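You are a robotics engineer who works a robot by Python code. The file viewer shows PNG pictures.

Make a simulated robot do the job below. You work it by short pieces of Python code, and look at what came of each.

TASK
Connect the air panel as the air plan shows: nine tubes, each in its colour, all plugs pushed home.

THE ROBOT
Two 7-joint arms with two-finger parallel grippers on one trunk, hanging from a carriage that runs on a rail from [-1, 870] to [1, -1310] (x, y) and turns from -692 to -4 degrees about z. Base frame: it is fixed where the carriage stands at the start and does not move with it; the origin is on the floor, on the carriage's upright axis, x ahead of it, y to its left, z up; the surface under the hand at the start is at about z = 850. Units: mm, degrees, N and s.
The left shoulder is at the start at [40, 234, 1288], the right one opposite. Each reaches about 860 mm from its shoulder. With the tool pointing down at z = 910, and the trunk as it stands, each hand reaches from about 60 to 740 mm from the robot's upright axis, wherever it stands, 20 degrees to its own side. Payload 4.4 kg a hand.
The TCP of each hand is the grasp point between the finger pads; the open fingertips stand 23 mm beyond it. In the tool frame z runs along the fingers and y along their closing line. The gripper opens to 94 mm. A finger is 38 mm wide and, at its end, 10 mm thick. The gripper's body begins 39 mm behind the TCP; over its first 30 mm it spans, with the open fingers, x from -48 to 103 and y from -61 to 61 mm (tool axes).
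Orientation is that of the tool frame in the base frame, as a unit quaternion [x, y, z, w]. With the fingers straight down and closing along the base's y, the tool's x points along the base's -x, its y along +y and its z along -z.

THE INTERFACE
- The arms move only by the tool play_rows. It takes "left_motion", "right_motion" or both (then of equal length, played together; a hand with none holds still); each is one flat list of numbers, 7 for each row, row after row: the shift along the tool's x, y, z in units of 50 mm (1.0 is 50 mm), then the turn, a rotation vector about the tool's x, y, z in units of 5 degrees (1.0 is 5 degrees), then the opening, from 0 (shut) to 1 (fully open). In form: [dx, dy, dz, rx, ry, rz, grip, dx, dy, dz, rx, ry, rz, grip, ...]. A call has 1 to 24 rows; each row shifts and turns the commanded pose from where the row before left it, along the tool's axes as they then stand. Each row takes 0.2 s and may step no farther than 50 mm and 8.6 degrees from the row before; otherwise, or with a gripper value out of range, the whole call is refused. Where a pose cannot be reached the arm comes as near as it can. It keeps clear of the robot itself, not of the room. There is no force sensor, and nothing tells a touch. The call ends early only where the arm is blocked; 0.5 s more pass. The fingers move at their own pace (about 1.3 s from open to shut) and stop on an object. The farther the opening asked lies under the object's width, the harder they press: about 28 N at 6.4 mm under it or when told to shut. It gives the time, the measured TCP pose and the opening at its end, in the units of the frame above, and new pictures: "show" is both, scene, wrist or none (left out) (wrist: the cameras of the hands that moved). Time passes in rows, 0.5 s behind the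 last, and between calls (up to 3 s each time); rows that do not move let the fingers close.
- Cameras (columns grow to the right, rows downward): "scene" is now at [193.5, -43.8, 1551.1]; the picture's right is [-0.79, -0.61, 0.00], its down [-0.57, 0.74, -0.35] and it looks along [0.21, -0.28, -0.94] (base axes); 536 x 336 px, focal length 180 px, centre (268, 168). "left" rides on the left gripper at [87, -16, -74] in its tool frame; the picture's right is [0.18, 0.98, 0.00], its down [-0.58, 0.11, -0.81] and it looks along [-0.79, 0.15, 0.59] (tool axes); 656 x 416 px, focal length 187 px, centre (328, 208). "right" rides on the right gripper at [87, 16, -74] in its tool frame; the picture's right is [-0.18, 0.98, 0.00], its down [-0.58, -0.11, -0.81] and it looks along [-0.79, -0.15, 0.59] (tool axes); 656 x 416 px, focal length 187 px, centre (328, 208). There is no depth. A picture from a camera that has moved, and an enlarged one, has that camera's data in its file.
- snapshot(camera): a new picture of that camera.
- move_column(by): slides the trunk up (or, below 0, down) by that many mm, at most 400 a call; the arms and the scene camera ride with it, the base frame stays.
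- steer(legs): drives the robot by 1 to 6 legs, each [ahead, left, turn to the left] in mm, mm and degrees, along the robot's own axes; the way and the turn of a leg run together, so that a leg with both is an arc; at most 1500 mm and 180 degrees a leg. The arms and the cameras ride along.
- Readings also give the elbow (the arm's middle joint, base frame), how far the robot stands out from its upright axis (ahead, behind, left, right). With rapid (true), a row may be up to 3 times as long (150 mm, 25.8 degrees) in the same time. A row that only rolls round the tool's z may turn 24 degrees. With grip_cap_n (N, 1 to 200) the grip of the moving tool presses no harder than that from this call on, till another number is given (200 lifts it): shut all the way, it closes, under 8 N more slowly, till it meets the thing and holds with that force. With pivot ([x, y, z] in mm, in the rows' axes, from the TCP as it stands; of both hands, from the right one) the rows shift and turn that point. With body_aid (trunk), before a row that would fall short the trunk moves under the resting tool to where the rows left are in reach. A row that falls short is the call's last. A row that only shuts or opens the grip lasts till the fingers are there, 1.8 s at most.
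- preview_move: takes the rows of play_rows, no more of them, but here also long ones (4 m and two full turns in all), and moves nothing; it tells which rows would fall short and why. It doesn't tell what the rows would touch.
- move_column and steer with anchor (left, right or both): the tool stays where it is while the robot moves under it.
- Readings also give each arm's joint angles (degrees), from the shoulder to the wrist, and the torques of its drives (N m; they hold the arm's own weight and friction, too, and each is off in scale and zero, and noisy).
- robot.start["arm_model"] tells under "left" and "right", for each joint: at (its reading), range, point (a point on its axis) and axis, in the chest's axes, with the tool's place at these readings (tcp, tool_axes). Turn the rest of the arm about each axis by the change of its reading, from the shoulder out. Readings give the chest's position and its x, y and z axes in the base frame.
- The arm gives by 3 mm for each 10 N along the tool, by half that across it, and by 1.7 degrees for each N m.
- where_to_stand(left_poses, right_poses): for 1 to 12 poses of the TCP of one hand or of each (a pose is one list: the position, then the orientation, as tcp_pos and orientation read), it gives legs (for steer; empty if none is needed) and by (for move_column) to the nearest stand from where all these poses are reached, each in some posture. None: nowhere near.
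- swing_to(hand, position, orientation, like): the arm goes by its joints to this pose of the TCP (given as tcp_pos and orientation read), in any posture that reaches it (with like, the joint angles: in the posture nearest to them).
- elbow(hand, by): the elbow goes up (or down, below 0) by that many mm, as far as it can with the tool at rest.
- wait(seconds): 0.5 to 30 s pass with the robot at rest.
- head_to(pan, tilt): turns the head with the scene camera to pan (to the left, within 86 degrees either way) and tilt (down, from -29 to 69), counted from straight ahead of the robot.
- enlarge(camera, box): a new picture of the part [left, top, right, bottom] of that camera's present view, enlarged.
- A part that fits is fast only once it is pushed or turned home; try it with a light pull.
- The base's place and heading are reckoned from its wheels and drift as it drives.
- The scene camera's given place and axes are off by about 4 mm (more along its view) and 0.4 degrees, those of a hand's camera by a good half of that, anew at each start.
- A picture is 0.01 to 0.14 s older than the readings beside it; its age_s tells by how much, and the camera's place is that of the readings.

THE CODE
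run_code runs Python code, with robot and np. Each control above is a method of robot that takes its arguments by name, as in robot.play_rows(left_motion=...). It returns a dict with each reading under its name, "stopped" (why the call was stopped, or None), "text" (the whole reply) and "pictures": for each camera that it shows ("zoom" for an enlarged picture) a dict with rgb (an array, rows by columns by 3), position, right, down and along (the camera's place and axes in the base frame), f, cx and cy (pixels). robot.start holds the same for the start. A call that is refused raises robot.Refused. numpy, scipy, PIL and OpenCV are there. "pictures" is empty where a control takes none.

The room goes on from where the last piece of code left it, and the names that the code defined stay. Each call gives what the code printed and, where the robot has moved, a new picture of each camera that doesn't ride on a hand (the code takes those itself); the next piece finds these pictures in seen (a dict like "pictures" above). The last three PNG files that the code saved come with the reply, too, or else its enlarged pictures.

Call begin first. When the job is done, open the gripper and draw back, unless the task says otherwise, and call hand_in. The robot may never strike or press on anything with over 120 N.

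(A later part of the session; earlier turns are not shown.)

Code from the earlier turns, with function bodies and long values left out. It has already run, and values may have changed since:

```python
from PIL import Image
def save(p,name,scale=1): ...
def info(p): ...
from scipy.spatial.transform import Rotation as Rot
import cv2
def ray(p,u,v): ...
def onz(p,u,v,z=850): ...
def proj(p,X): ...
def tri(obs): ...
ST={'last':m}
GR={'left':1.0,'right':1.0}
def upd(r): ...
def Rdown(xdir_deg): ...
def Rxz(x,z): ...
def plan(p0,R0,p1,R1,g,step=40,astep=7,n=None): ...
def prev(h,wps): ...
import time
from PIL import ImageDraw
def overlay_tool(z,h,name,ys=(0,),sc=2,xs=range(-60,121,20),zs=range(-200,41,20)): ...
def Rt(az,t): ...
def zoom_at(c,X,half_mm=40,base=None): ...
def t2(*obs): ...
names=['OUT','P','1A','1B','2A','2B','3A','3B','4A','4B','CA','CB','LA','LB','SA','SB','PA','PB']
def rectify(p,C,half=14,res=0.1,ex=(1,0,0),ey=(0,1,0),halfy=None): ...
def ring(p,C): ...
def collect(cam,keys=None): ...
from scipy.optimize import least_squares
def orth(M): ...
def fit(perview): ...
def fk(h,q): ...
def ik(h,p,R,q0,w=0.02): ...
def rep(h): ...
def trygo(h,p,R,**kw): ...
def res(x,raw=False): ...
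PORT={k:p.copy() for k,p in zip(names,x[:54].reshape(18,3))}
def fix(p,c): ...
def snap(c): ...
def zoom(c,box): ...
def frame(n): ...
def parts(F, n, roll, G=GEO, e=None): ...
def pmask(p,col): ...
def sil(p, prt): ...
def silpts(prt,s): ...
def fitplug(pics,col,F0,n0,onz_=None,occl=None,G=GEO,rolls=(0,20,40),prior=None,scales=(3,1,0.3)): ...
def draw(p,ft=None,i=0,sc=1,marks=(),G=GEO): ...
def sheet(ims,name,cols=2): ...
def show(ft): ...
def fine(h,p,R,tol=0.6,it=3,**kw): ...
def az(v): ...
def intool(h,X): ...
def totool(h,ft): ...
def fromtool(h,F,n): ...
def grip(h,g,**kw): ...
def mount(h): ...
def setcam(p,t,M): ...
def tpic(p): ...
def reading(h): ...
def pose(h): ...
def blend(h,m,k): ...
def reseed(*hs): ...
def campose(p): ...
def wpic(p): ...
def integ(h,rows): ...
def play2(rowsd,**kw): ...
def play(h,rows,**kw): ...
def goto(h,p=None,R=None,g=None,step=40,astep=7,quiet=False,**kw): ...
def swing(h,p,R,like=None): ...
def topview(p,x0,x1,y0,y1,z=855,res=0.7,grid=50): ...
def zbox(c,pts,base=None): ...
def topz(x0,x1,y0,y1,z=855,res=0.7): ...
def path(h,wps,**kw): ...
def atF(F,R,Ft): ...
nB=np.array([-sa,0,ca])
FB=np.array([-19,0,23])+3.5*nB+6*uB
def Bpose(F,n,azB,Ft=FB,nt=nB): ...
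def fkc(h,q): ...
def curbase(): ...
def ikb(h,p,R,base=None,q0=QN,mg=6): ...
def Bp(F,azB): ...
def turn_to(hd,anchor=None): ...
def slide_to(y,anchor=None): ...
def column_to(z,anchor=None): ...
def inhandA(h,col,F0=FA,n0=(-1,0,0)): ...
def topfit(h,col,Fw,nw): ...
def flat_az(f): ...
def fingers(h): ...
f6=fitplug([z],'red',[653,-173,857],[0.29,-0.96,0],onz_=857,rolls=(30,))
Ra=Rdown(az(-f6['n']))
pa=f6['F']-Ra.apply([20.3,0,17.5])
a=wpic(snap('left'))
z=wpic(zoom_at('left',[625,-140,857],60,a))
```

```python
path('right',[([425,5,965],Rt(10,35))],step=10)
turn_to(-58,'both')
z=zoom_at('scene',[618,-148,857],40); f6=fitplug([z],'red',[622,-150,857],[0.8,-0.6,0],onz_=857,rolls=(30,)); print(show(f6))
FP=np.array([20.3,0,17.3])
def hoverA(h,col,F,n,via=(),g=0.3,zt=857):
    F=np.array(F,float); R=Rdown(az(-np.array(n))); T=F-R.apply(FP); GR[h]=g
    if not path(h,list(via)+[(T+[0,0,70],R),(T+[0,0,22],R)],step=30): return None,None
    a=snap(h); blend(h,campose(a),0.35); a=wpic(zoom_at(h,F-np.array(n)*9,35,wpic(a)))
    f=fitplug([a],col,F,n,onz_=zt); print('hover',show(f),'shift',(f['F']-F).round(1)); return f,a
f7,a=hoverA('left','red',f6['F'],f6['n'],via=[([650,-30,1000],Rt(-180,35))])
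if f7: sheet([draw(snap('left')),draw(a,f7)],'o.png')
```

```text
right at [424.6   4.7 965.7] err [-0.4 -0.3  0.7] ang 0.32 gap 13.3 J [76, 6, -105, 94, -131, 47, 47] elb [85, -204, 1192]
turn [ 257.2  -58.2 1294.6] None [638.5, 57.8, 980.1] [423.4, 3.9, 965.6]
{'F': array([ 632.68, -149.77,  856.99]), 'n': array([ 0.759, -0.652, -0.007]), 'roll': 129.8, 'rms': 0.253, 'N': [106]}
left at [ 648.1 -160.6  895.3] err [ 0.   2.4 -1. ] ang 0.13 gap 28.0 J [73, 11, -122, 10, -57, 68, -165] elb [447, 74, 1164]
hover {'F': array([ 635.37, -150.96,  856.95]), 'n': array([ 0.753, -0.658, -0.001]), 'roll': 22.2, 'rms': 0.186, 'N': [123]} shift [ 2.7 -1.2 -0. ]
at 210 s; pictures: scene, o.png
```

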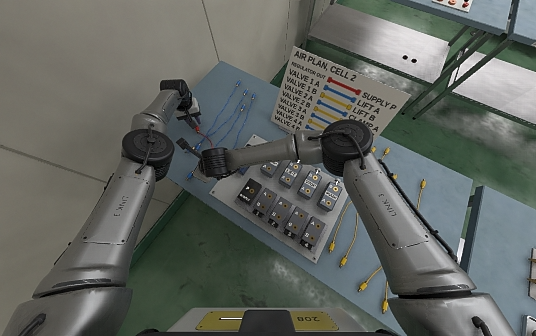

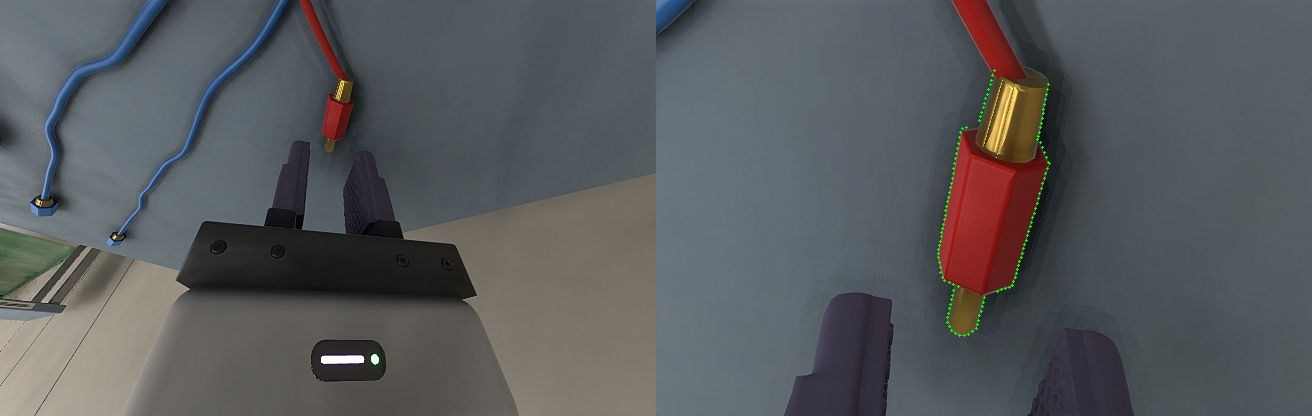

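```python
column_to(1235,'both')
def remeasureA(h,col,f,zt=857):
    a=snap(h); blend(h,campose(a),0.4); a=wpic(zoom_at(h,f['F']-f['n']*9,35,wpic(a)))
    f2=fitplug([a],col,f['F'],f['n'],onz_=zt); print('remeasure',show(f2),'shift',(f2['F']-f['F']).round(1)); return f2,a
def takeA(h,col,f,lift=30,zt=857,dz=0):
    F,n=f['F'].copy(),f['n']; F[2]=zt; R=Rdown(az(-n)); T=F-R.apply(FP)+[0,0,dz]
    goto(h,T+[0,0,9],R,quiet=True)
    f,a=remeasureA(h,col,f,zt); F,n=f['F'].copy(),f['n']; F[2]=zt; R=Rdown(az(-n)); T=F-R.apply(FP)+[0,0,dz]
    goto(h,T,R); r=grip(h,0.0)
    goto(h,T+[0,0,lift]-n*8,R,step=15)
    f2,a2=inhandA(h,col); return f2,a2
f7,a=remeasureA('left','red',f7)
fA,a=takeA('left','red',f7)
sheet([draw(snap('left')),draw(a,fA)],'o.png')
```

```text
column [ 257.9  -58.2 1278.2] None [648.4, -163.7, 894.9] [422.9, 3.5, 965.7]
remeasure {'F': array([ 635.66, -151.14,  856.92]), 'n': array([ 0.747, -0.664, -0.004]), 'roll': 22.3, 'rms': 0.213, 'N': [125]} shift [ 0.3 -0.2 -0. ]
remeasure {'F': array([ 638.91, -150.05,  856.91]), 'n': array([ 0.741, -0.671, -0.003]), 'roll': 56.1, 'rms': 0.219, 'N': [122]} shift [ 3.2  1.1 -0. ]
left at [ 648.3 -160.9  888.2] err [-5.7  2.8 13.9] ang 1.21 gap 28.0 J [73, 11, -121, 9, -58, 68, -166] elb [444, 77, 1154]
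left gap 0.1 None
left at [ 648.3 -159.   908.9] err [ 0.3 -0.7  4.6] ang 0.29 gap 0.1 J [79, 19, -121, 28, -63, 65, -158] elb [488, 99, 1195]
inhand A {'F': array([42.06,  0.01, 13.64]), 'n': array([-0.432,  0.003,  0.902]), 'roll': -22.8, 'rms': 0.505, 'N': [63]}
at 223 s; pictures: scene, o.png
```

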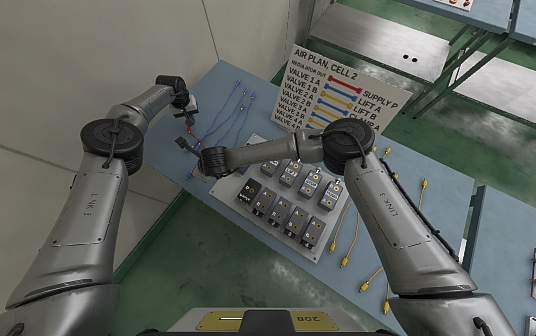

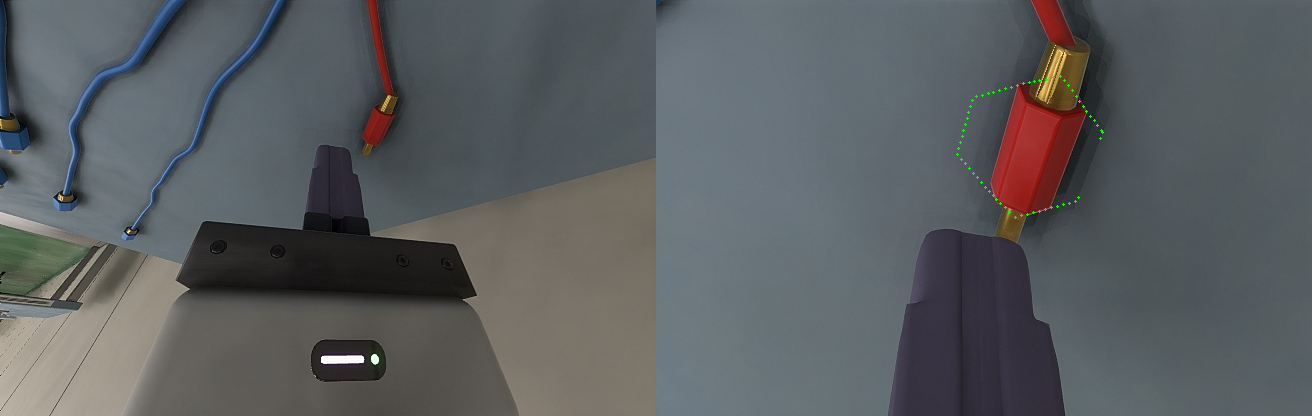

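```python
print(ST['last']['text'])
grip('left',0.3)
slide_to(195,'both'); rep('left'); rep('right')
def takeA(h,col,f,lift=30,zt=857,dz=0):
    F,n=f['F'].copy(),f['n']; F[2]=zt; R=Rdown(az(-n)); T=F-R.apply(FP)+[0,0,dz]
    if not path(h,[(T+[0,0,9],R)]): return None,None
    f,a=remeasureA(h,col,f,zt); F,n=f['F'].copy(),f['n']; F[2]=zt; R=Rdown(az(-n)); T=F-R.apply(FP)+[0,0,dz]
    if f['rms']>0.3: print('poor fit'); return f,a
    if not path(h,[(T,R)]) or np.linalg.norm(reading(h)[0]-T)>3: print('short'); return f,a
    r=grip(h,0.0)
    if not 4<r[h+'_finger_gap']<6.5: print('odd gap'); return f,wpic(zoom_at(h,F-n*9,35))
    goto(h,T+[0,0,lift]-n*8,R,step=15)
    return inhandA(h,col)
a=wpic(zoom_at('left',f7['F']+[8,8,0],40)); f7=fitplug([a],'red',f7['F']+[8,8,0],f7['n'],onz_=857); print(show(f7))
sheet([draw(snap('left')),draw(a,f7)],'o.png')
```

```text
clock: 219.9
left_tcp_pos: [648.3, -159.0, 908.9]
left_orientation: [0.361, 0.933, -0.002, -0.001]
left_finger_gap: 0.1
left_joint angles: [79.2, 19.4, -121.0, 28.2, -63.0, 65.1, -158.5]
left_joint torques: [23.57, 0.89, 5.61, -5.2, 0.15, 0.02, -0.06]
left_elbow: [488.1, 99.5, 1195.8]
right_tcp_pos: [423.0, 3.7, 965.5]
right_orientation: [0.95, 0.079, 0.302, -0.026]
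right_finger_gap: 13.3
right_joint angles: [77.5, -4.6, -105.7, 86.9, -123.8, 44.9, 38.4]
right_joint torques: [20.31, -3.13, 7.7, 2.78, -0.16, -0.51, 0.14]
right_elbow: [61.6, -172.5, 1186.1]
left joints allow a turn about the tool's z of: [10.0, -330.0]
trunk travel left (down, up): [-415.0, 355.0]
robot x, y, heading: [2.6, 257.3, -58.1]
stands out: [746.0, 94.0, 415.0, 296.0]
chest position: [-0.6, 257.2, 1277.7]
chest axes: [[0.5272, -0.8498, -0.0001], [0.8498, 0.5272, 0.0001], [-0.0001, -0.0001, 1.0]]
head pan, tilt: [0.0, 68.8]
left gap 27.9 None
slide [ 195.8  -58.2 1277.6] None [646.2, -158.2, 907.3] [422.7, 3.3, 965.6]
left [646.2, -158.2, 907.3] [0.361, 0.933, -0.002, -0.002] J [85.6, 33.2, -125.2, 55.1, -69.1, 57.5, -147.2] elb [547.5, 105.8, 1235.4] gap 27.9 stop None
right [422.7, 3.3, 965.6] [0.95, 0.08, 0.301, -0.026] J [75.0, -9.5, -105.1, 89.4, -130.2, 50.2, 46.1] elb [87.3, -209.7, 1174.9] gap 13.3 stop None
{'F': array([ 663.32, -124.5 ,  856.94]), 'n': array([ 0.722, -0.691, -0.002]), 'roll': -47.6, 'rms': 0.233, 'N': [127]}
at 229 s; pictures: scene, o.png
```

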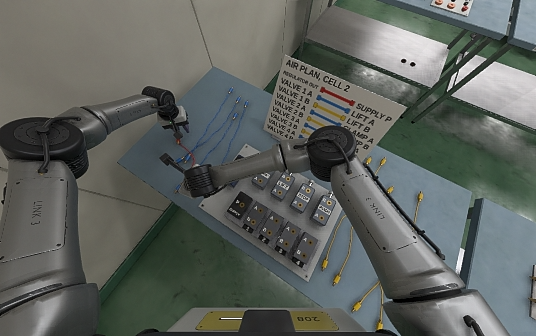

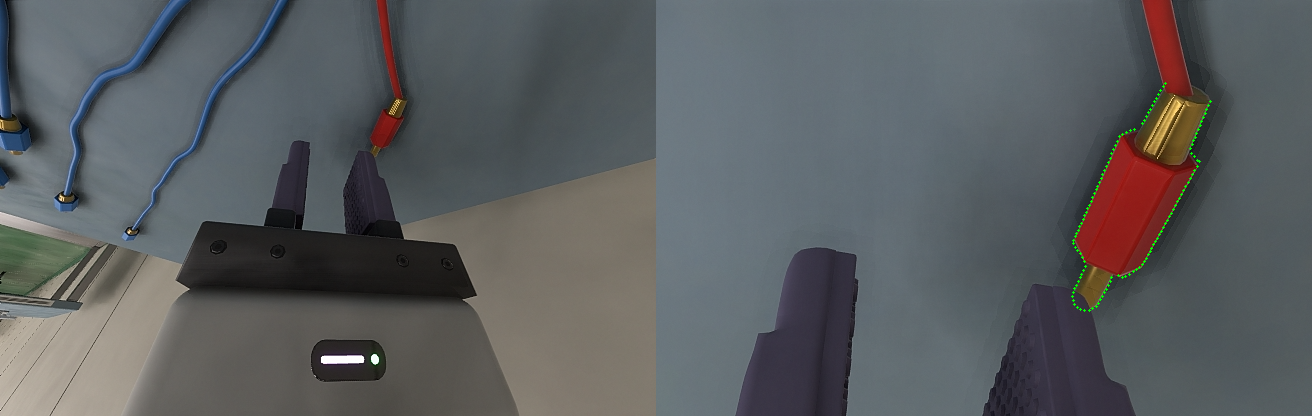

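```python
f7,a=remeasureA('left','red',f7)
f8,a=hoverA('left','red',f7['F'],f7['n'])
if f8 is not None and np.linalg.norm(f8['F']-f7['F'])<4:
    fA,a=takeA('left','red',f8)
    sheet([draw(snap('left')),draw(a,fA)],'o.png')
else: sheet([draw(snap('left')),draw(a,f8)],'o.png')
```

```text
remeasure {'F': array([ 664.39, -125.26,  856.93]), 'n': array([ 0.721, -0.693, -0.003]), 'roll': 13.5, 'rms': 0.226, 'N': [127]} shift [ 1.1 -0.8 -0. ]
left at [ 678.3 -138.1  896.5] err [-0.7  1.2  0.3] ang 0.22 gap 27.9 J [81, 35, -120, 49, -71, 59, -154] elb [550, 116, 1219]
hover {'F': array([ 664.65, -125.05,  856.93]), 'n': array([ 0.723, -0.691, -0.003]), 'roll': 24.3, 'rms': 0.192, 'N': [127]} shift [ 0.3  0.2 -0. ]
left at [ 679.2 -138.5  883.6] err [-0.1  0.6  0.3] ang 0.26 gap 27.9 J [79, 33, -119, 46, -70, 58, -156] elb [547, 113, 1206]
remeasure {'F': array([ 664.46, -124.94,  856.93]), 'n': array([ 0.725, -0.689, -0.002]), 'roll': 24.6, 'rms': 0.198, 'N': [122]} shift [-0.2  0.1  0. ]
left at [ 678.9 -138.5  874.1] err [-0.3  0.4 -0.2] ang 0.17 gap 27.9 J [78, 33, -119, 45, -70, 58, -156] elb [542, 110, 1197]
left gap 4.9 None
left at [ 673.5 -132.6  905.5] err [0.1 0.8 1.2] ang 0.17 gap 4.8 J [82, 36, -120, 53, -72, 59, -151] elb [558, 124, 1224]
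inhand A {'F': array([20.12,  0.24, 17.44]), 'n': array([-0.998, -0.001,  0.062]), 'roll': 26.6, 'rms': 0.194, 'N': [96]}
at 234 s; pictures: scene, o.png
```

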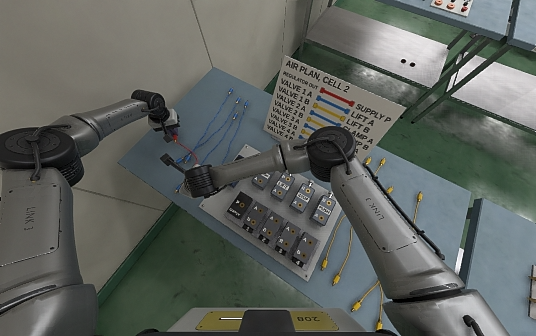

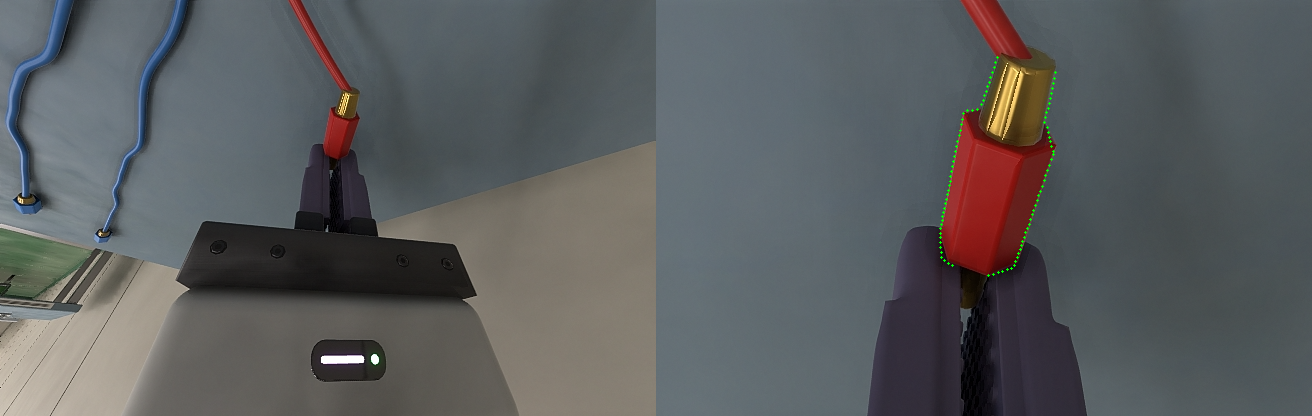

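```python
FA=np.array([20.1,0,17.5])
QH=np.array([70,60,-100,90,-20,50,-100.])
for base in [(330,-65,1286),(380,-70,1286),(380,-80,1286)]:
    print(base)
    for k,azb in [('P',-50),('OUT',-60),('1A',-60),('CA',-45),('4A',-60),('PA',-45)]:
        print('  ',k,'R',*ikb('right',*Bp(PORT[k],azb),base,mg=4),' L',*ikb('left',*atF(PORT[k]+[170,20,90],Rt(-170,90),FA),base,q0=QH,mg=4))
```

```text
(330, -65, 1286)
   P R [  62.   11.  -99.  107. -156.   83.   89.] 0.0 [ -94. -119. 1105.]  L [  63.   48. -101.   70.   -2.   81. -126.] 0.0 [ 565.  286. 1157.]
   OUT R [  66.   -3.  -98.   79. -148.   76.   89.] 0.0 [  -8.  -92. 1133.]  L [  63.   29.  -99.   20.    0.  111. -122.] 9.8 [ 497.  183. 1126.]
   1A R [  61.   19. -100.  116. -158.   90.   97.] 0.0 [-147. -130. 1102.]  L [  63.   46. -101.   78.   -1.   71. -125.] 0.0 [ 558.  272. 1150.]
   CA R [  66.   19.  -97.   98. -149.   66.   74.] 0.0 [-138. -145. 1136.]  L [  65.   28. -100.   40.    1.   92. -121.] 0.0 [ 497.  177. 1134.]
   4A R [  91.   29. -143.  139. -160.   78.  129.] 28.7 [-201. -181. 1269.]  L [  59.   35. -101.   97.   -0.   41. -128.] 0.0 [ 518.  226. 1113.]
   PA R [  59.   59.  -99.  128. -159.   58.   70.] 0.0 [-391. -105. 1169.]  L [  62.   24. -100.   77.    2.   50. -124.] 0.0 [ 475.  164. 1117.]
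(380, -70, 1286)
   P R [  64.    9.  -98.  100. -152.   75.   81.] 0.0 [-119.  -62. 1118.]  L [  63.   48. -100.   64.    1.   83. -126.] 0.0 [ 559.  285. 1156.]
   OUT R [  67.   -7.  -98.   68. -145.   68.   80.] 0.0 [ -17.  -27. 1140.]  L [  64.   32. -101.   20.    4.  108. -122.] 23.6 [ 496.  202. 1131.]
   1A R [  63.   17.  -99.  108. -155.   81.   89.] 0.0 [-172.  -72. 1117.]  L [  63.   46. -100.   72.    2.   72. -126.] 0.0 [ 551.  272. 1152.]
   CA R [  68.   14.  -97.   87. -143.   58.   64.] 0.0 [-144.  -80. 1144.]  L [  64.   23. -100.   22.    4.  100. -120.] 0.0 [ 455.  165. 1124.]
   4A R [  72.   46. -115.  131. -160.   72.   95.] 12.5 [-349.  -71. 1188.]  L [  60.   36. -101.   91.    4.   43. -130.] 0.0 [ 510.  228. 1121.]
   PA R [  64.   52.  -98.  117. -150.   51.   60.] 0.0 [-391.  -44. 1171.]  L [  63.   24. -100.   70.    5.   53. -125.] 0.0 [ 458.  169. 1123.]
(380, -80, 1286)
   P R [  62.   -1.  -98.   92. -152.   72.   73.] 0.0 [-132.  -18. 1109.]  L [  60.   62. -101.   73.    5.   79. -131.] 0.0 [ 580.  269. 1179.]
   OUT R [  60.  -19.  -90.   57. -151.   66.   67.] 2.2 [ -23.   32. 1116.]  L [  59.   43. -100.   23.    8.  111. -125.] 0.0 [ 512.  176. 1131.]
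   1A R [  63.    7.  -99.  101. -154.   77.   83.] 0.0 [-184.  -31. 1112.]  L [  60.   60. -101.   81.    6.   69. -132.] 0.0 [ 572.  253. 1173.]
   CA R [  68.    2.  -97.   77. -140.   55.   56.] 0.0 [-144.  -37. 1140.]  L [  63.   45. -100.   47.    7.   88. -125.] 0.0 [ 519.  174. 1149.]
   4A R [  64.   38. -104.  125. -160.   71.   83.] 0.2 [-380.  -10. 1142.]  L [  58.   48. -101.   99.   12.   40. -139.] 0.0 [ 530.  198. 1136.]
   PA R [  66.   40.  -97.  110. -144.   51.   52.] 0.0 [-391.  -11. 1157.]  L [  62.   38. -100.   80.   11.   48. -131.] 0.0 [ 487.  145. 1135.]
at 234 s; pictures: none, as the robot has not moved
```

```python
def both(wl,wr,step=25,astep=6):
    for h,w in (('left',wl),('right',wr)):
        t=prev(h,w)
        if 'every row' not in t: print('NOT REACHABLE',h,t); return False
    cur={h:pose(h) for h in ('left','right')}; rows={'left':[],'right':[]}
    for a_,b_ in zip(wl,wr):
        tg={'left':a_,'right':b_}
        n=max(len(plan(*cur[h],*tg[h],0,step,astep)) for h in tg)
        for h in tg: rows[h]+=plan(*cur[h],*tg[h],GR[h],n=n); cur[h]=(np.array(tg[h][0],float),tg[h][1])
    r=play2(rows)
    for h in rows: 
        p1,R1=reading(h); print(h,'at',p1,'err',(p1-cur[h][0]).round(1),'gap',r[h+'_finger_gap'],'J',[int(v) for v in r[h+'_joint angles']],'elb',[int(v) for v in r[h+'_elbow']])
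    return not r['stopped']
ok=both([atF([620,-80,960],Rt(160,20),FA),atF([570,-10,985],Rt(-165,60),FA)],[Bp([410,-20,960],0),Bp([380,-50,960],-20)])
ok=ok and slide_to(320,'both')
ok=ok and both([atF([485,10,980],Rt(-145,90),FA)],[Bp(PORT['OUT']+[0,0,35],-35)])
sheet([draw(snap('left')),draw(snap('right'))],'o.png')
```

```text
left at [595.2  -2.3 975.5] err [ 0.9  1.2 -0.8] gap 4.8 J [78, 60, -111, 70, -24, 80, -121] elb [591, 276, 1225]
right at [377.5 -48.  993.2] err [ 0.9  0.8 -0. ] gap 13.3 J [74, -3, -101, 101, -141, 71, 75] elb [56, -239, 1174]
slide [ 320.   -58.1 1278.7] None [594.1, -3.0, 976.0] [377.2, -48.3, 993.4]
left at [498.2  20.  960.1] err [-1.1 -0.   0.2] gap 4.8 J [56, 52, -91, 73, 3, 66, -125] elb [567, 379, 1138]
right at [346.8 -87.8 964.4] err [ 1.5 -0.1 -0.1] gap 13.3 J [73, 10, -99, 94, -141, 66, 74] elb [-24, -159, 1164]
at 243 s; pictures: scene, o.png
```

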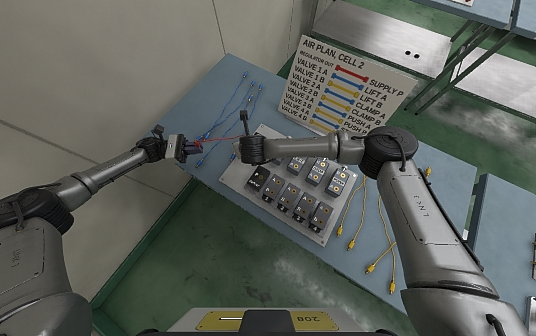

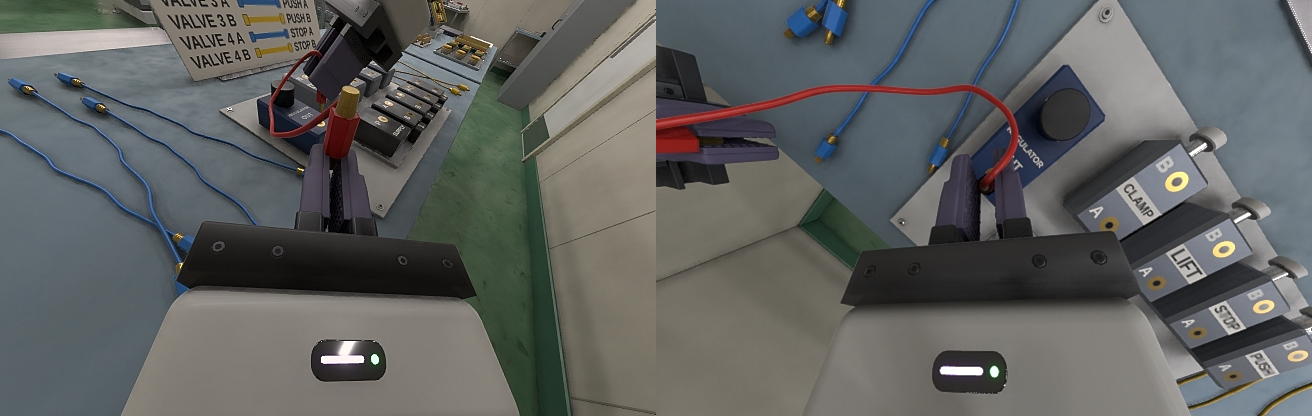

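```python
DRIFT={'t':np.zeros(3)}   # reading frame = panel frame + t
FILLED=set()
def ring2(p,C):
    im,gx,gy=rectify(p,C,20)
    f=im.astype(float); sc=(f[...,0]+f[...,1])/2-f[...,2]
    th=max(15,np.percentile(sc,93)*0.5)
    cs,_=cv2.findContours((sc>th).astype(np.uint8),cv2.RETR_EXTERNAL,cv2.CHAIN_APPROX_NONE)
    best=None
    for c in cs:
        if len(c)<150: continue
        P_=c[:,0,:].astype(float); hull=cv2.convexHull(c)[:,0,:].astype(float)
        rng=np.random.default_rng(0); bi=None
        for _ in range(150):
            q=P_[rng.choice(len(P_),3,replace=False)]
            try: s=np.linalg.solve(np.c_[2*q,np.ones(3)],(q**2).sum(1))
            except: continue
            r=np.sqrt(max(s[2]+s[0]**2+s[1]**2,0))
            if not 80<r<90: continue
            inl=np.abs(np.hypot(*(P_-s[:2]).T)-r)<2.5
            if bi is None or inl.sum()>bi.sum(): bi=inl
        if bi is None: continue
        q=P_[bi]; s=np.linalg.lstsq(np.c_[2*q,np.ones(len(q))],(q**2).sum(1),rcond=None)[0]; r=np.sqrt(s[2]+s[0]**2+s[1]**2)
        cov=len(set((np.degrees(np.arctan2(*(q-s[:2]).T))//10).astype(int)))/36
        if cov>0.62 and (best is None or cov>best[2]): best=(np.array(C)+[gx[0]+s[0]*.1,gy[0]+s[1]*.1,0],r/5,cov)
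    return best
def hidden(p,X):
    # is X behind the camera's own hand (rough)?
    if p['cam']=='scene': return False
    u=proj(p,X); return u[1]>228 and 150<u[0]<510
def localize(c,keys=None,maxn=7,near=None,verbose=True):
    a=snap(c)
    if c!='scene': blend(c,campose(a),0.25); a=wpic(a)
    t0=np.array(a['position'])-DRIFT['t']; M0=np.c_[a['right'],a['down'],a['along']]; a=setcam(a,t0,M0)
    H,W=a['rgb'].shape[:2]; ob=[]
    ks=[k for k in (keys or names) if k not in FILLED]
    if near is not None: ks.sort(key=lambda k:np.linalg.norm(PORT[k]-near))
    for k in ks:
        u=proj(a,PORT[k]); v=PORT[k]-t0
        if v@a['along']<20 or not(10<u[0]<W-10 and 10<u[1]<H-10) or hidden(a,PORT[k]): continue
        im,_,_=rectify(a,PORT[k],14,0.5); f=im.astype(float)
        if (((f[...,0]+f[...,1])/2-f[...,2])>14).mean()<0.06: continue
        z=setcam(zoom_at(c,PORT[k],20,a),t0,M0); g=ring2(z,PORT[k])
        if g is None: continue
        d=M0.T@(g[0]-t0); ob.append((k,d[:2]/d[2]))
        if len(ob)>=maxn: break
    if not ob: print('localize',c,'no rings'); return a,[]
    def cam_(x): return t0+x[:3],M0@Rot.from_rotvec(np.radians(x[3:])).as_matrix()
    def res(x):
        t,M=cam_(x); o=[]
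        for k,xy in ob: d=M.T@(PORT[k]-t); o+=list((d[:2]/d[2]-xy)*d[2]/0.1)
        return np.r_[o,x[:2]/3,x[2]/0.7,x[3:]/0.2]
    s=least_squares(res,np.zeros(6),loss='soft_l1')
    if verbose: print('localize',c,[k for k,_ in ob],'corr',s.x.round(2),'res',np.abs(s.fun[:-6]).max().round(1)*0.1)
    a=setcam(a,*cam_(s.x)); a['corr']=s.x
    return a,ob
def like(z,a): return setcam(z,a['position'],np.c_[a['right'],a['down'],a['along']])
def toolpose(a):
    t,M=mount(a['cam']); R=Rot.from_matrix(np.c_[a['right'],a['down'],a['along']]@M.T); return a['position']-R.apply(t),R
t0=time.time()
LB,ob=localize('right',near=PORT['OUT']); LA,oa=localize('left',near=PORT['OUT']); print(time.time()-t0)
pb,Rb=toolpose(LB); print(pb,pose('right')[0])
F0=pb+Rb.apply(FB); n0=Rb.apply(nB)
za=like(zoom_at('left',F0,25,LA),LA); zb=like(zoom_at('right',F0-n0*20,20,LB),LB)
sheet([draw(za,dict(F=F0,n=n0,roll=0,e=frame(n0)),None,marks=[PORT['OUT']]),draw(zb,dict(F=F0,n=n0,roll=0,e=frame(n0)),None)],'o.png')
```

```text
localize right ['CA', 'CB', 'LB', 'SA', 'SB', 'PA', 'PB'] corr [ 0.67 -0.05  0.03 -0.01 -0.02 -0.16] res 0.04000000000000001
localize left ['P', '1A', '1B', 'LA', '2A', '2B', 'SA'] corr [ 3.18 -0.12 -1.39 -0.14  0.12  0.  ] res 0.1
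17.941763162612915
[346.496 -87.437 964.504] [345.801 -87.439 964.465]
at 249 s; pictures: o.png
```

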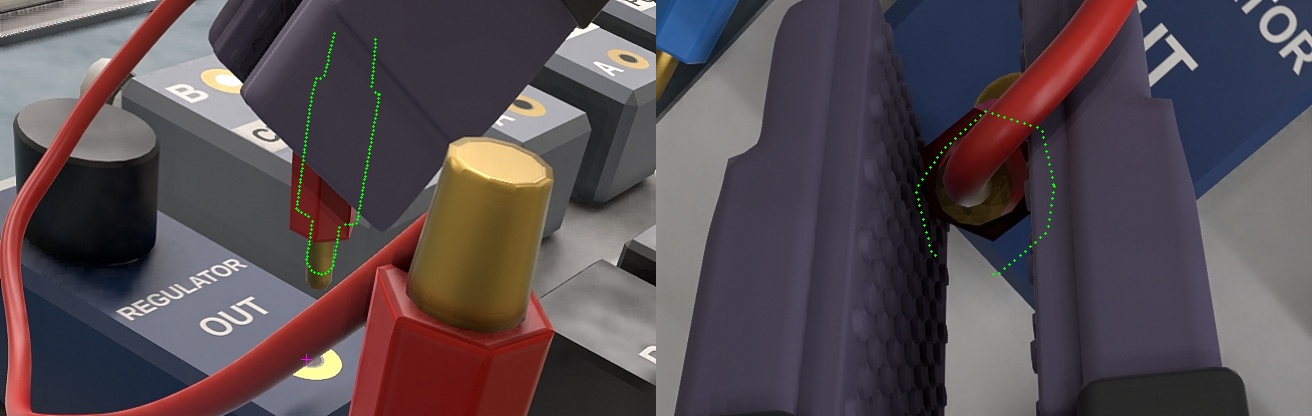

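```python
ims=[]
for k in ('OUT','P','1A','LA'):
    z=like(zoom_at('left',PORT[k],20,LA),LA); im,gx,gy=rectify(z,PORT[k],20); im=Image.fromarray(im); d=ImageDraw.Draw(im); d.ellipse([115,115,285,285],outline=(0,255,0)); d.line([195,200,205,200],fill='red'); ims.append(im)
sheet(ims,'o.png',4)
Fa,na=fromtool('left',FA,[-1,0,0])
sheet([draw(zoom_at('scene',Fa-na*25,40)),draw(zoom_at('right',Fa-na*25,40))],'o2.png')
```

```text
at 253 s; pictures: o.png, o2.png
```

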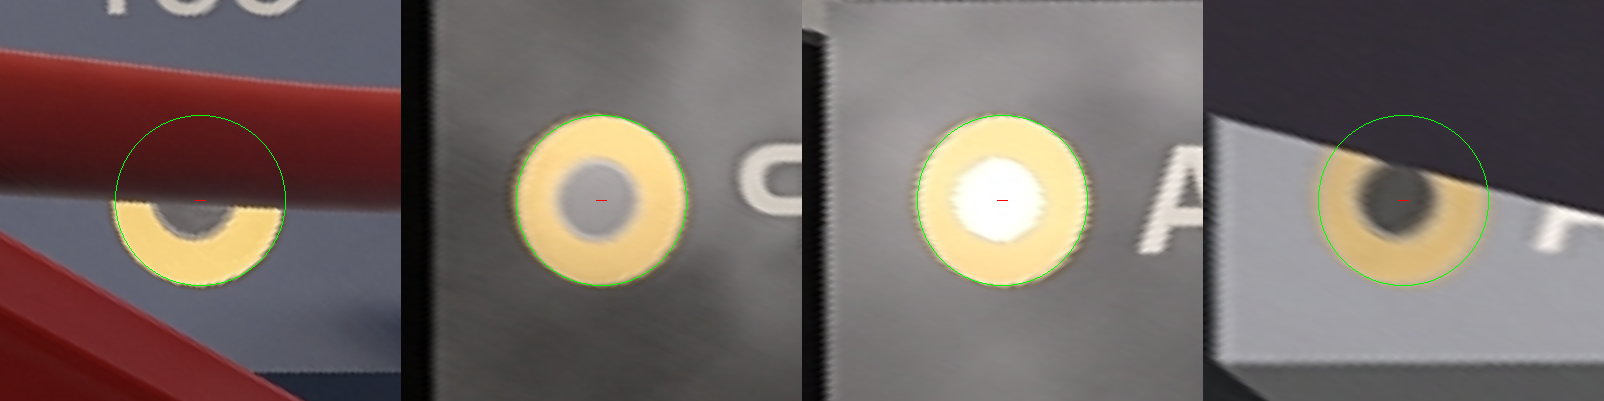

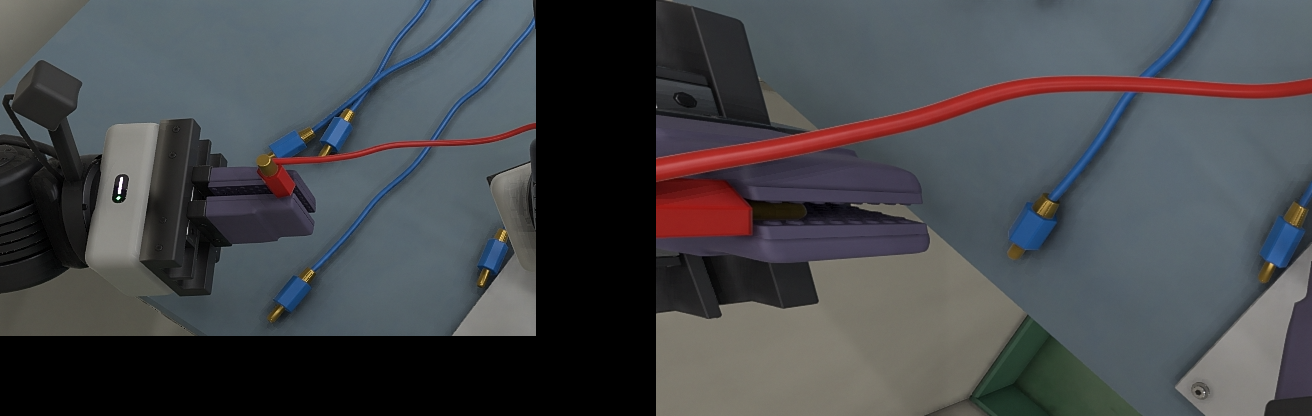

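```python
def boxhit(o,X,lo,hi):
    d=X-o; 
    with np.errstate(divide='ignore',invalid='ignore'):
        t1=(lo-o)/d; t2=(hi-o)/d
    tn=np.minimum(t1,t2).max(1); tf=np.maximum(t1,t2).min(1)
    return (tn<tf)&(tn<1.0)&(tf>0)
def occl_hand(pb,Rb,gap,mg=1.0):
    def f(p,X):
        o=Rb.inv().apply(np.array(p['position'])-pb); Y=Rb.inv().apply(X-pb); g=gap/2-0.3
        return boxhit(o,Y,np.array([-19-mg,g,-40]),np.array([19+mg,g+11+mg,23+mg]))|boxhit(o,Y,np.array([-19-mg,-g-11-mg,-40]),np.array([19+mg,-g,23+mg]))
    return f
HOLD={'F':FB.copy(),'n':nB.copy()}
def measureB(B,A,col,port,LB=None,LA=None):
    if LB is None: LB,_=localize(B,near=PORT[port],maxn=5)
    if LA is None: LA,_=localize(A,near=PORT[port],maxn=5)
    pb,Rb=toolpose(LB); F0=pb+Rb.apply(HOLD['F']); n0=Rb.apply(HOLD['n']); yb=Rb.apply([0,1,0])
    za=like(zoom_at(A,F0,25,LA),LA)
    f=fitplug([za],col,F0,n0,occl=occl_hand(pb,Rb,ST['last'][B+'_finger_gap']),prior=lambda F,n:[((F-pb)@yb)*6,(n@yb)*100],rolls=(0,30),scales=(2,0.7,0.3))
    Ft,nt=Rb.inv().apply(f['F']-pb),Rb.inv().apply(f['n']); tip=f['F']+13*f['n']
    print('plug',show(f)); print(' in tool',Ft.round(1),'alpha',np.degrees(np.arctan2(-nt[0],nt[2])).round(1),' tip-port',(tip-PORT[port]).round(2),'F-port',(f['F']-PORT[port]).round(2))
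    return dict(f=f,za=za,Ft=Ft,nt=nt,pb=pb,Rb=Rb,LA=LA,LB=LB,tip=tip)
M_=measureB('right','left','red','OUT',LB,LA)
draw(M_['za'],M_['f'],sc=2,marks=[PORT['OUT']]).save('o.png')
```

```text
plug {'F': array([350.33, -89.98, 927.88]), 'n': array([-0.084,  0.061, -0.995]), 'roll': -0.1, 'rms': 0.209, 'N': [66]}
 in tool [-17.2   0.   32.6] alpha 40.9  tip-port [ 0.93  0.61 18.74] F-port [ 2.02 -0.18 31.67]
at 256 s; pictures: o.png
```

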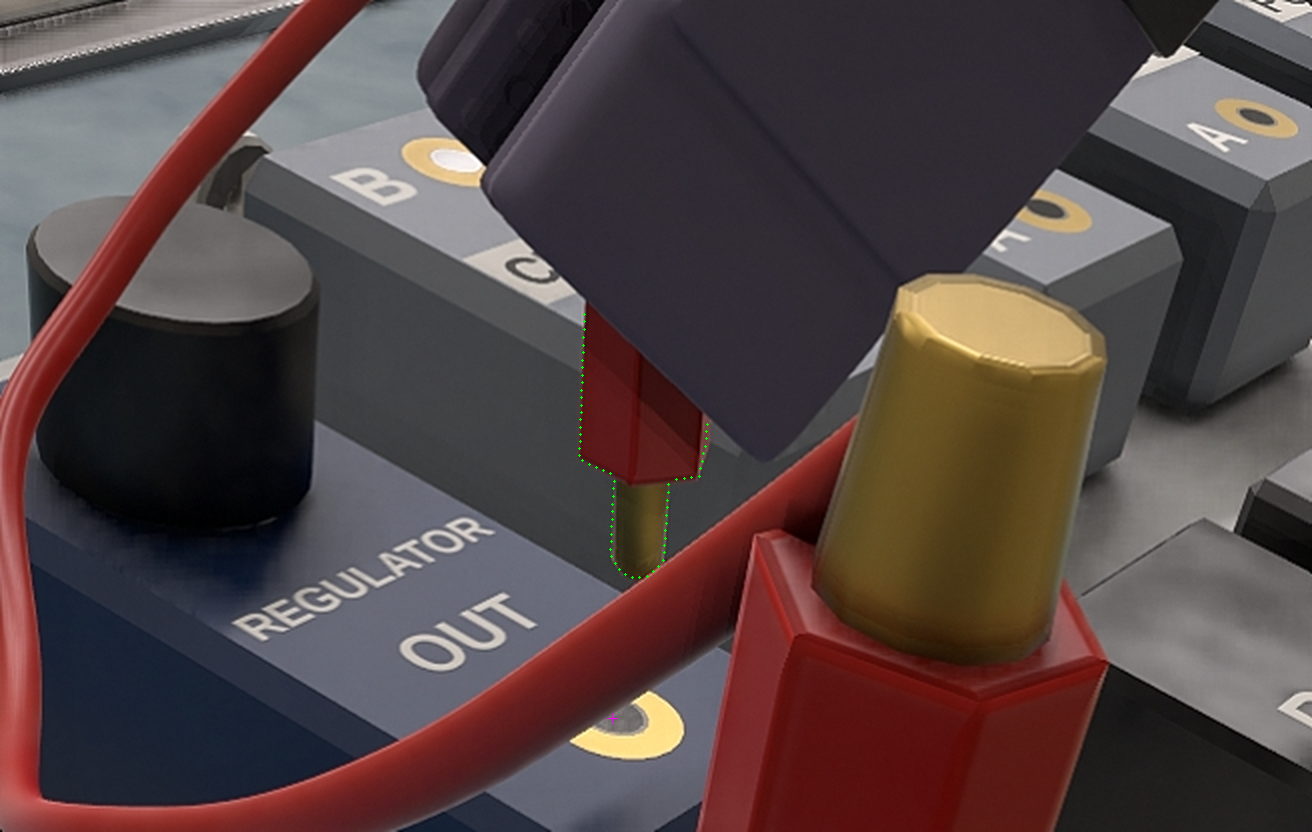

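```python
DOWN=np.array([0,0,-1.])
def alignB(B,M,port,hgt,rot=True,step=8):
    Rb,pb=M['Rb'],M['pb']; v=Rb.apply(M['nt']); ax=np.cross(v,DOWN)
    Rd=(Rot.from_rotvec(ax/max(np.linalg.norm(ax),1e-9)*np.arctan2(np.linalg.norm(ax),v@DOWN)) if rot else Rot.identity())*Rb
    pd=PORT[port]+[0,0,hgt]-Rd.apply(M['Ft']+13*M['nt'])
    HOLD['F'],HOLD['n']=M['Ft'],M['nt']
    r=play(B,plan(pb,Rb,pd,Rd,GR[B],step,3)); return r
def shiftw(h,d,step=8):
    p,R=pose(h); return play(h,plan(p,R,p+np.array(d,float),R,GR[h],step))
alignB('right',M_,'OUT',3)
M_=measureB('right','left','red','OUT')
draw(M_['za'],M_['f'],sc=2,marks=[PORT['OUT']]).save('o.png')
```

```text
localize right ['CB', 'LA', 'LB', 'SA'] corr [-0.64  0.97 -0.62  0.02  0.03 -0.1 ] res 0.03
localize left ['OUT', 'P', 'CB', '1A', '1B'] corr [ 3.58 -0.13 -1.06 -0.14  0.14  0.  ] res 0.04000000000000001
plug {'F': array([347.89, -89.79, 908.26]), 'n': array([ 0.005, -0.004, -1.   ]), 'roll': 173.0, 'rms': 0.379, 'N': [72]}
 in tool [-19.2  -0.   35.6] alpha 40.7  tip-port [-0.35 -0.04 -0.95] F-port [-0.42  0.01 12.05]
at 263 s; pictures: scene, o.png
```

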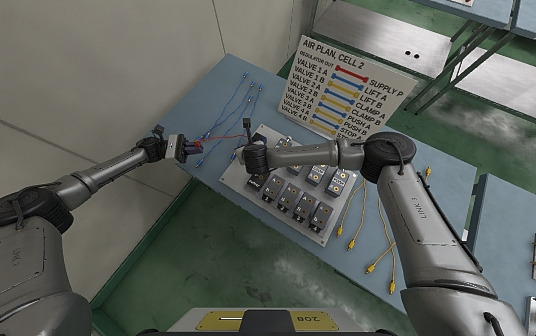

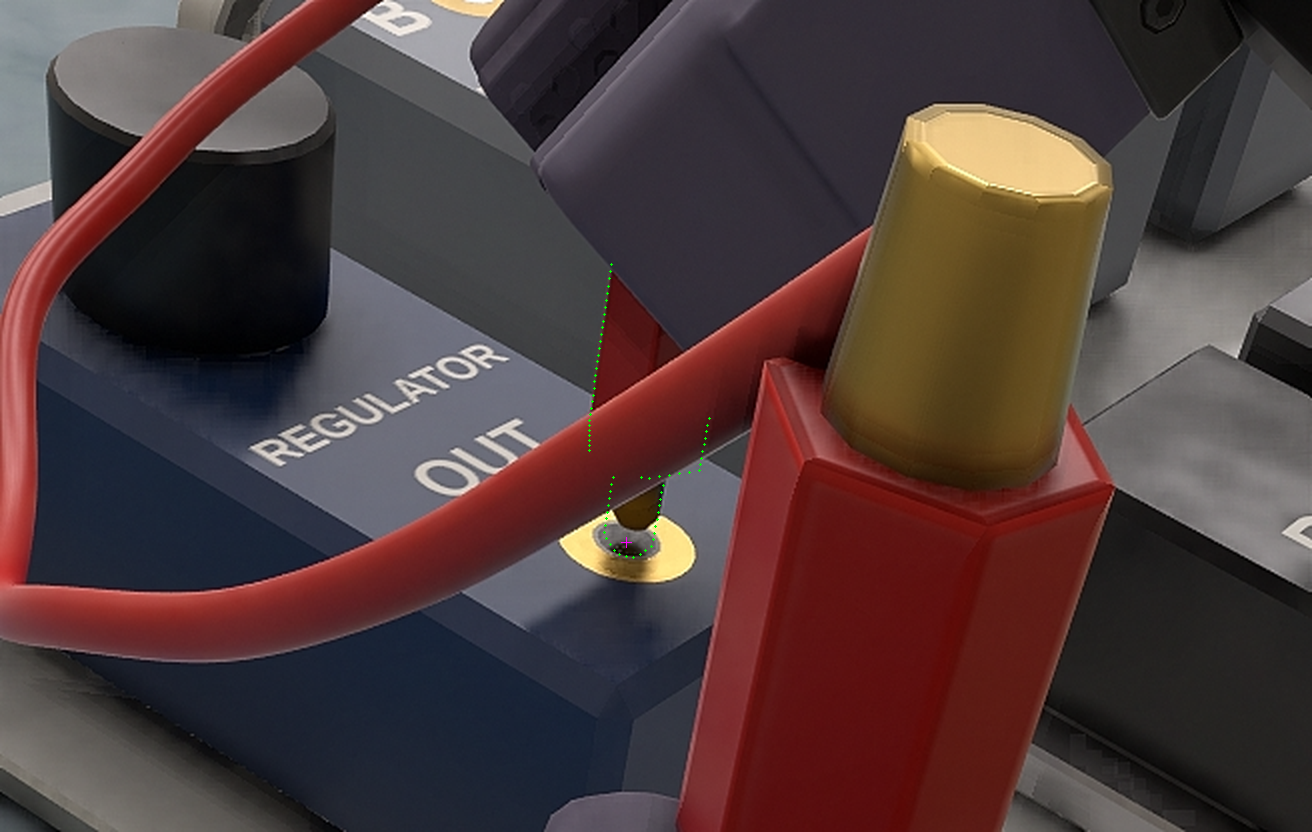

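```python
def predB(M):
    M['Ft'],M['nt']=HOLD['F'],HOLD['n']; M['F']=M['pb']+M['Rb'].apply(M['Ft']); M['n']=M['Rb'].apply(M['nt']); M['tip']=M['F']+13*M['n']; return M
predB(M_); print(M_['tip']-PORT['OUT'],M_['n'])
alignB('right',M_,'OUT',2,rot=False)
z1=like(zoom_at('left',PORT['OUT']+[0,0,10],22,M_['LA']),M_['LA'])
shiftw('right',[0,0,-8],step=2)
z2=like(zoom_at('left',PORT['OUT']+[0,0,10],22,M_['LA']),M_['LA']); rep('right'); print(ST['last']['right_joint torques'])
sheet([draw(z1,marks=[PORT['OUT']]),draw(z2,marks=[PORT['OUT']])],'o.png')
```

```text
[-0.774  0.245  2.626] [ 0.001 -0.002 -1.   ]
right [341.5, -85.4, 941.4] [0.893, -0.279, 0.336, 0.104] J [70.4, 11.7, -102.0, 95.7, -153.0, 63.7, 79.9] elb [-31.7, -159.9, 1151.6] gap 13.3 stop None
[18.8, -0.97, 5.57, 2.98, -0.32, -0.09, 0.05]
at 268 s; pictures: scene, o.png
```

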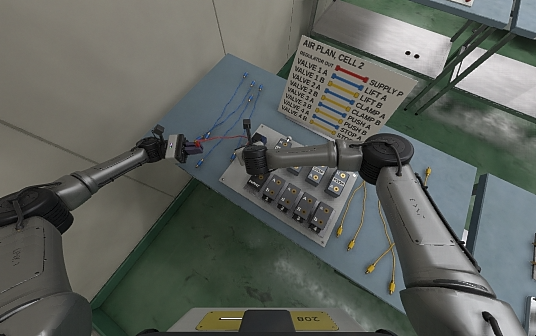

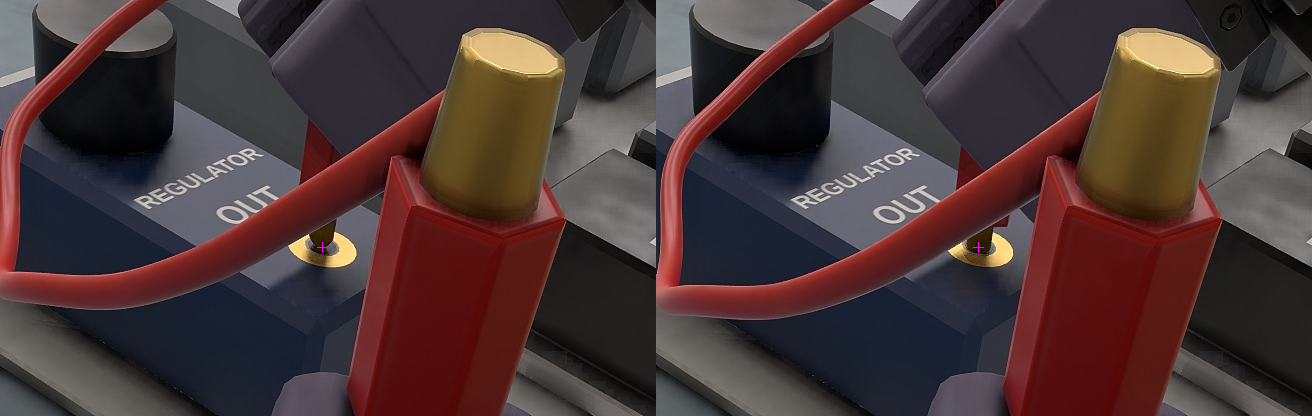

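```python
ims=[]
for d in (4,3,2,2):
    shiftw('right',[0,0,-d],step=2); r=ST['last']; print(r['right_tcp_pos'],pose('right')[0],r['right_joint torques'],r['right_finger_gap'])
    ims.append(draw(like(zoom_at('left',PORT['OUT']+[0,0,10],22,M_['LA']),M_['LA']),marks=[PORT['OUT']]))
sheet(ims,'o.png')
```

```text
[340.7, -85.5, 937.4] [341.472 -85.643 936.693] [17.69, -0.43, 4.92, 3.0, -0.12, 0.09, 0.11] 13.3
[340.9, -85.7, 937.4] [341.014 -85.689 936.659] [16.37, -0.67, 3.66, 2.86, 0.24, 0.17, 0.1] 13.3
[342.5, -85.5, 935.1] [341.46  -85.632 934.791] [15.65, -1.51, 3.25, 2.26, 0.25, 0.01, 0.12] 13.3
[342.5, -85.4, 934.8] [341.772 -85.562 933.394] [14.36, -0.49, 2.73, 2.32, 0.61, 0.04, 0.1] 13.3
at 270 s; pictures: scene, o.png
```

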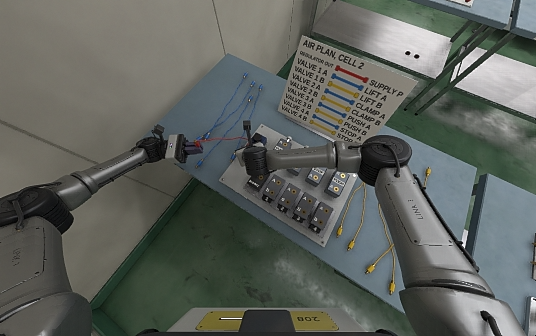

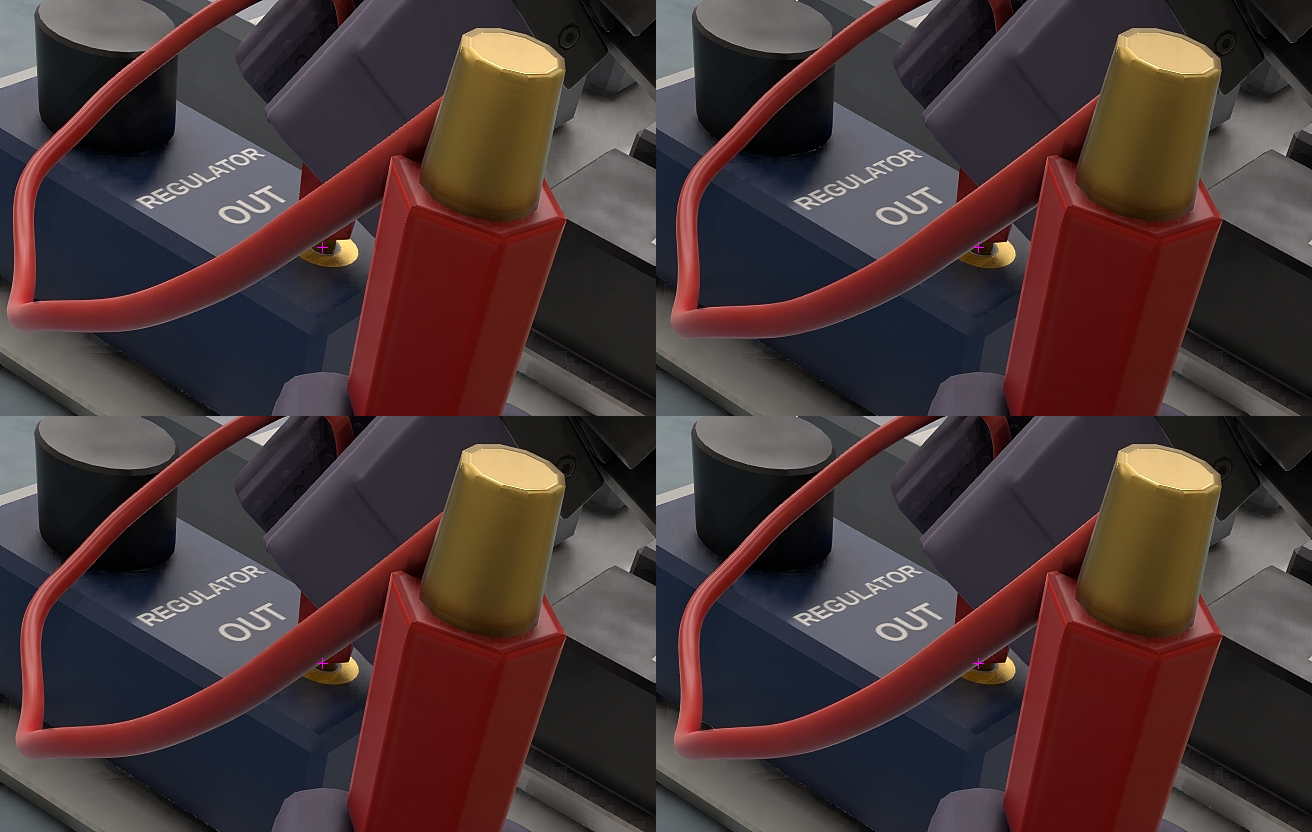

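```python
def jac(h):
    q=np.array(ST['last'][h+'_joint angles']); p0=fk(h,q)[0]; return np.array([(fk(h,q+d)[0]-p0)/np.radians(0.1)/1000 for d in np.eye(7)*0.1])
def tau(h): return np.array(ST['last'][h+'_joint torques'])
def force(h,t0):
    J=jac(h); w=np.array([1,1,1,1,3,3,3.]); return -np.linalg.lstsq(J*w[:,None],(tau(h)-t0)*w,rcond=None)[0]
tq0=np.array([18.8,-0.97,5.57,2.98,-0.32,-0.09,0.05]); print(force('right',tq0))
path('left',[atF([470,10,975],Rt(-115,90),FA)],step=15)
LA,_=localize('left',near=PORT['OUT'],keys=[k for k in names if k!='OUT'],maxn=5)
def homeview(A,LA,port,half=16):
    z=like(zoom_at(A,PORT[port]+[0,0,8],half,LA),LA); return draw(z,dict(F=PORT[port],n=DOWN,roll=0,e=frame(DOWN)),None)
ims=[homeview('left',LA,'OUT')]
for d in (2,2,2):
    shiftw('right',[0,0,-d],step=2); r=ST['last']; print(r['right_tcp_pos'],force('right',tq0).round(1),r['right_finger_gap'])
    ims.append(homeview('left',LA,'OUT'))
sheet(ims,'o.png')
```

```text
[ 0.374 -0.848  8.143]
left at [479.1  26.9 953.5] err [ 1.7  1.  -1.4] ang 0.17 gap 4.8 J [39, 60, -76, 95, 27, 32, -150] elb [557, 453, 1121]
localize left ['P', '1A', '1B', '2A', '2B'] corr [ 3.09  1.61 -0.52 -0.05  0.12  0.01] res 0.04000000000000001
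[341.4, -86.3, 931.8] [-1.4  0.5  5.7] 13.3
[341.5, -85.5, 929.4] [-0.  -0.2  5. ] 13.3
[341.6, -85.4, 929.2] [-3.   1.1 11.1] 13.3
at 274 s; pictures: scene, o.png
```

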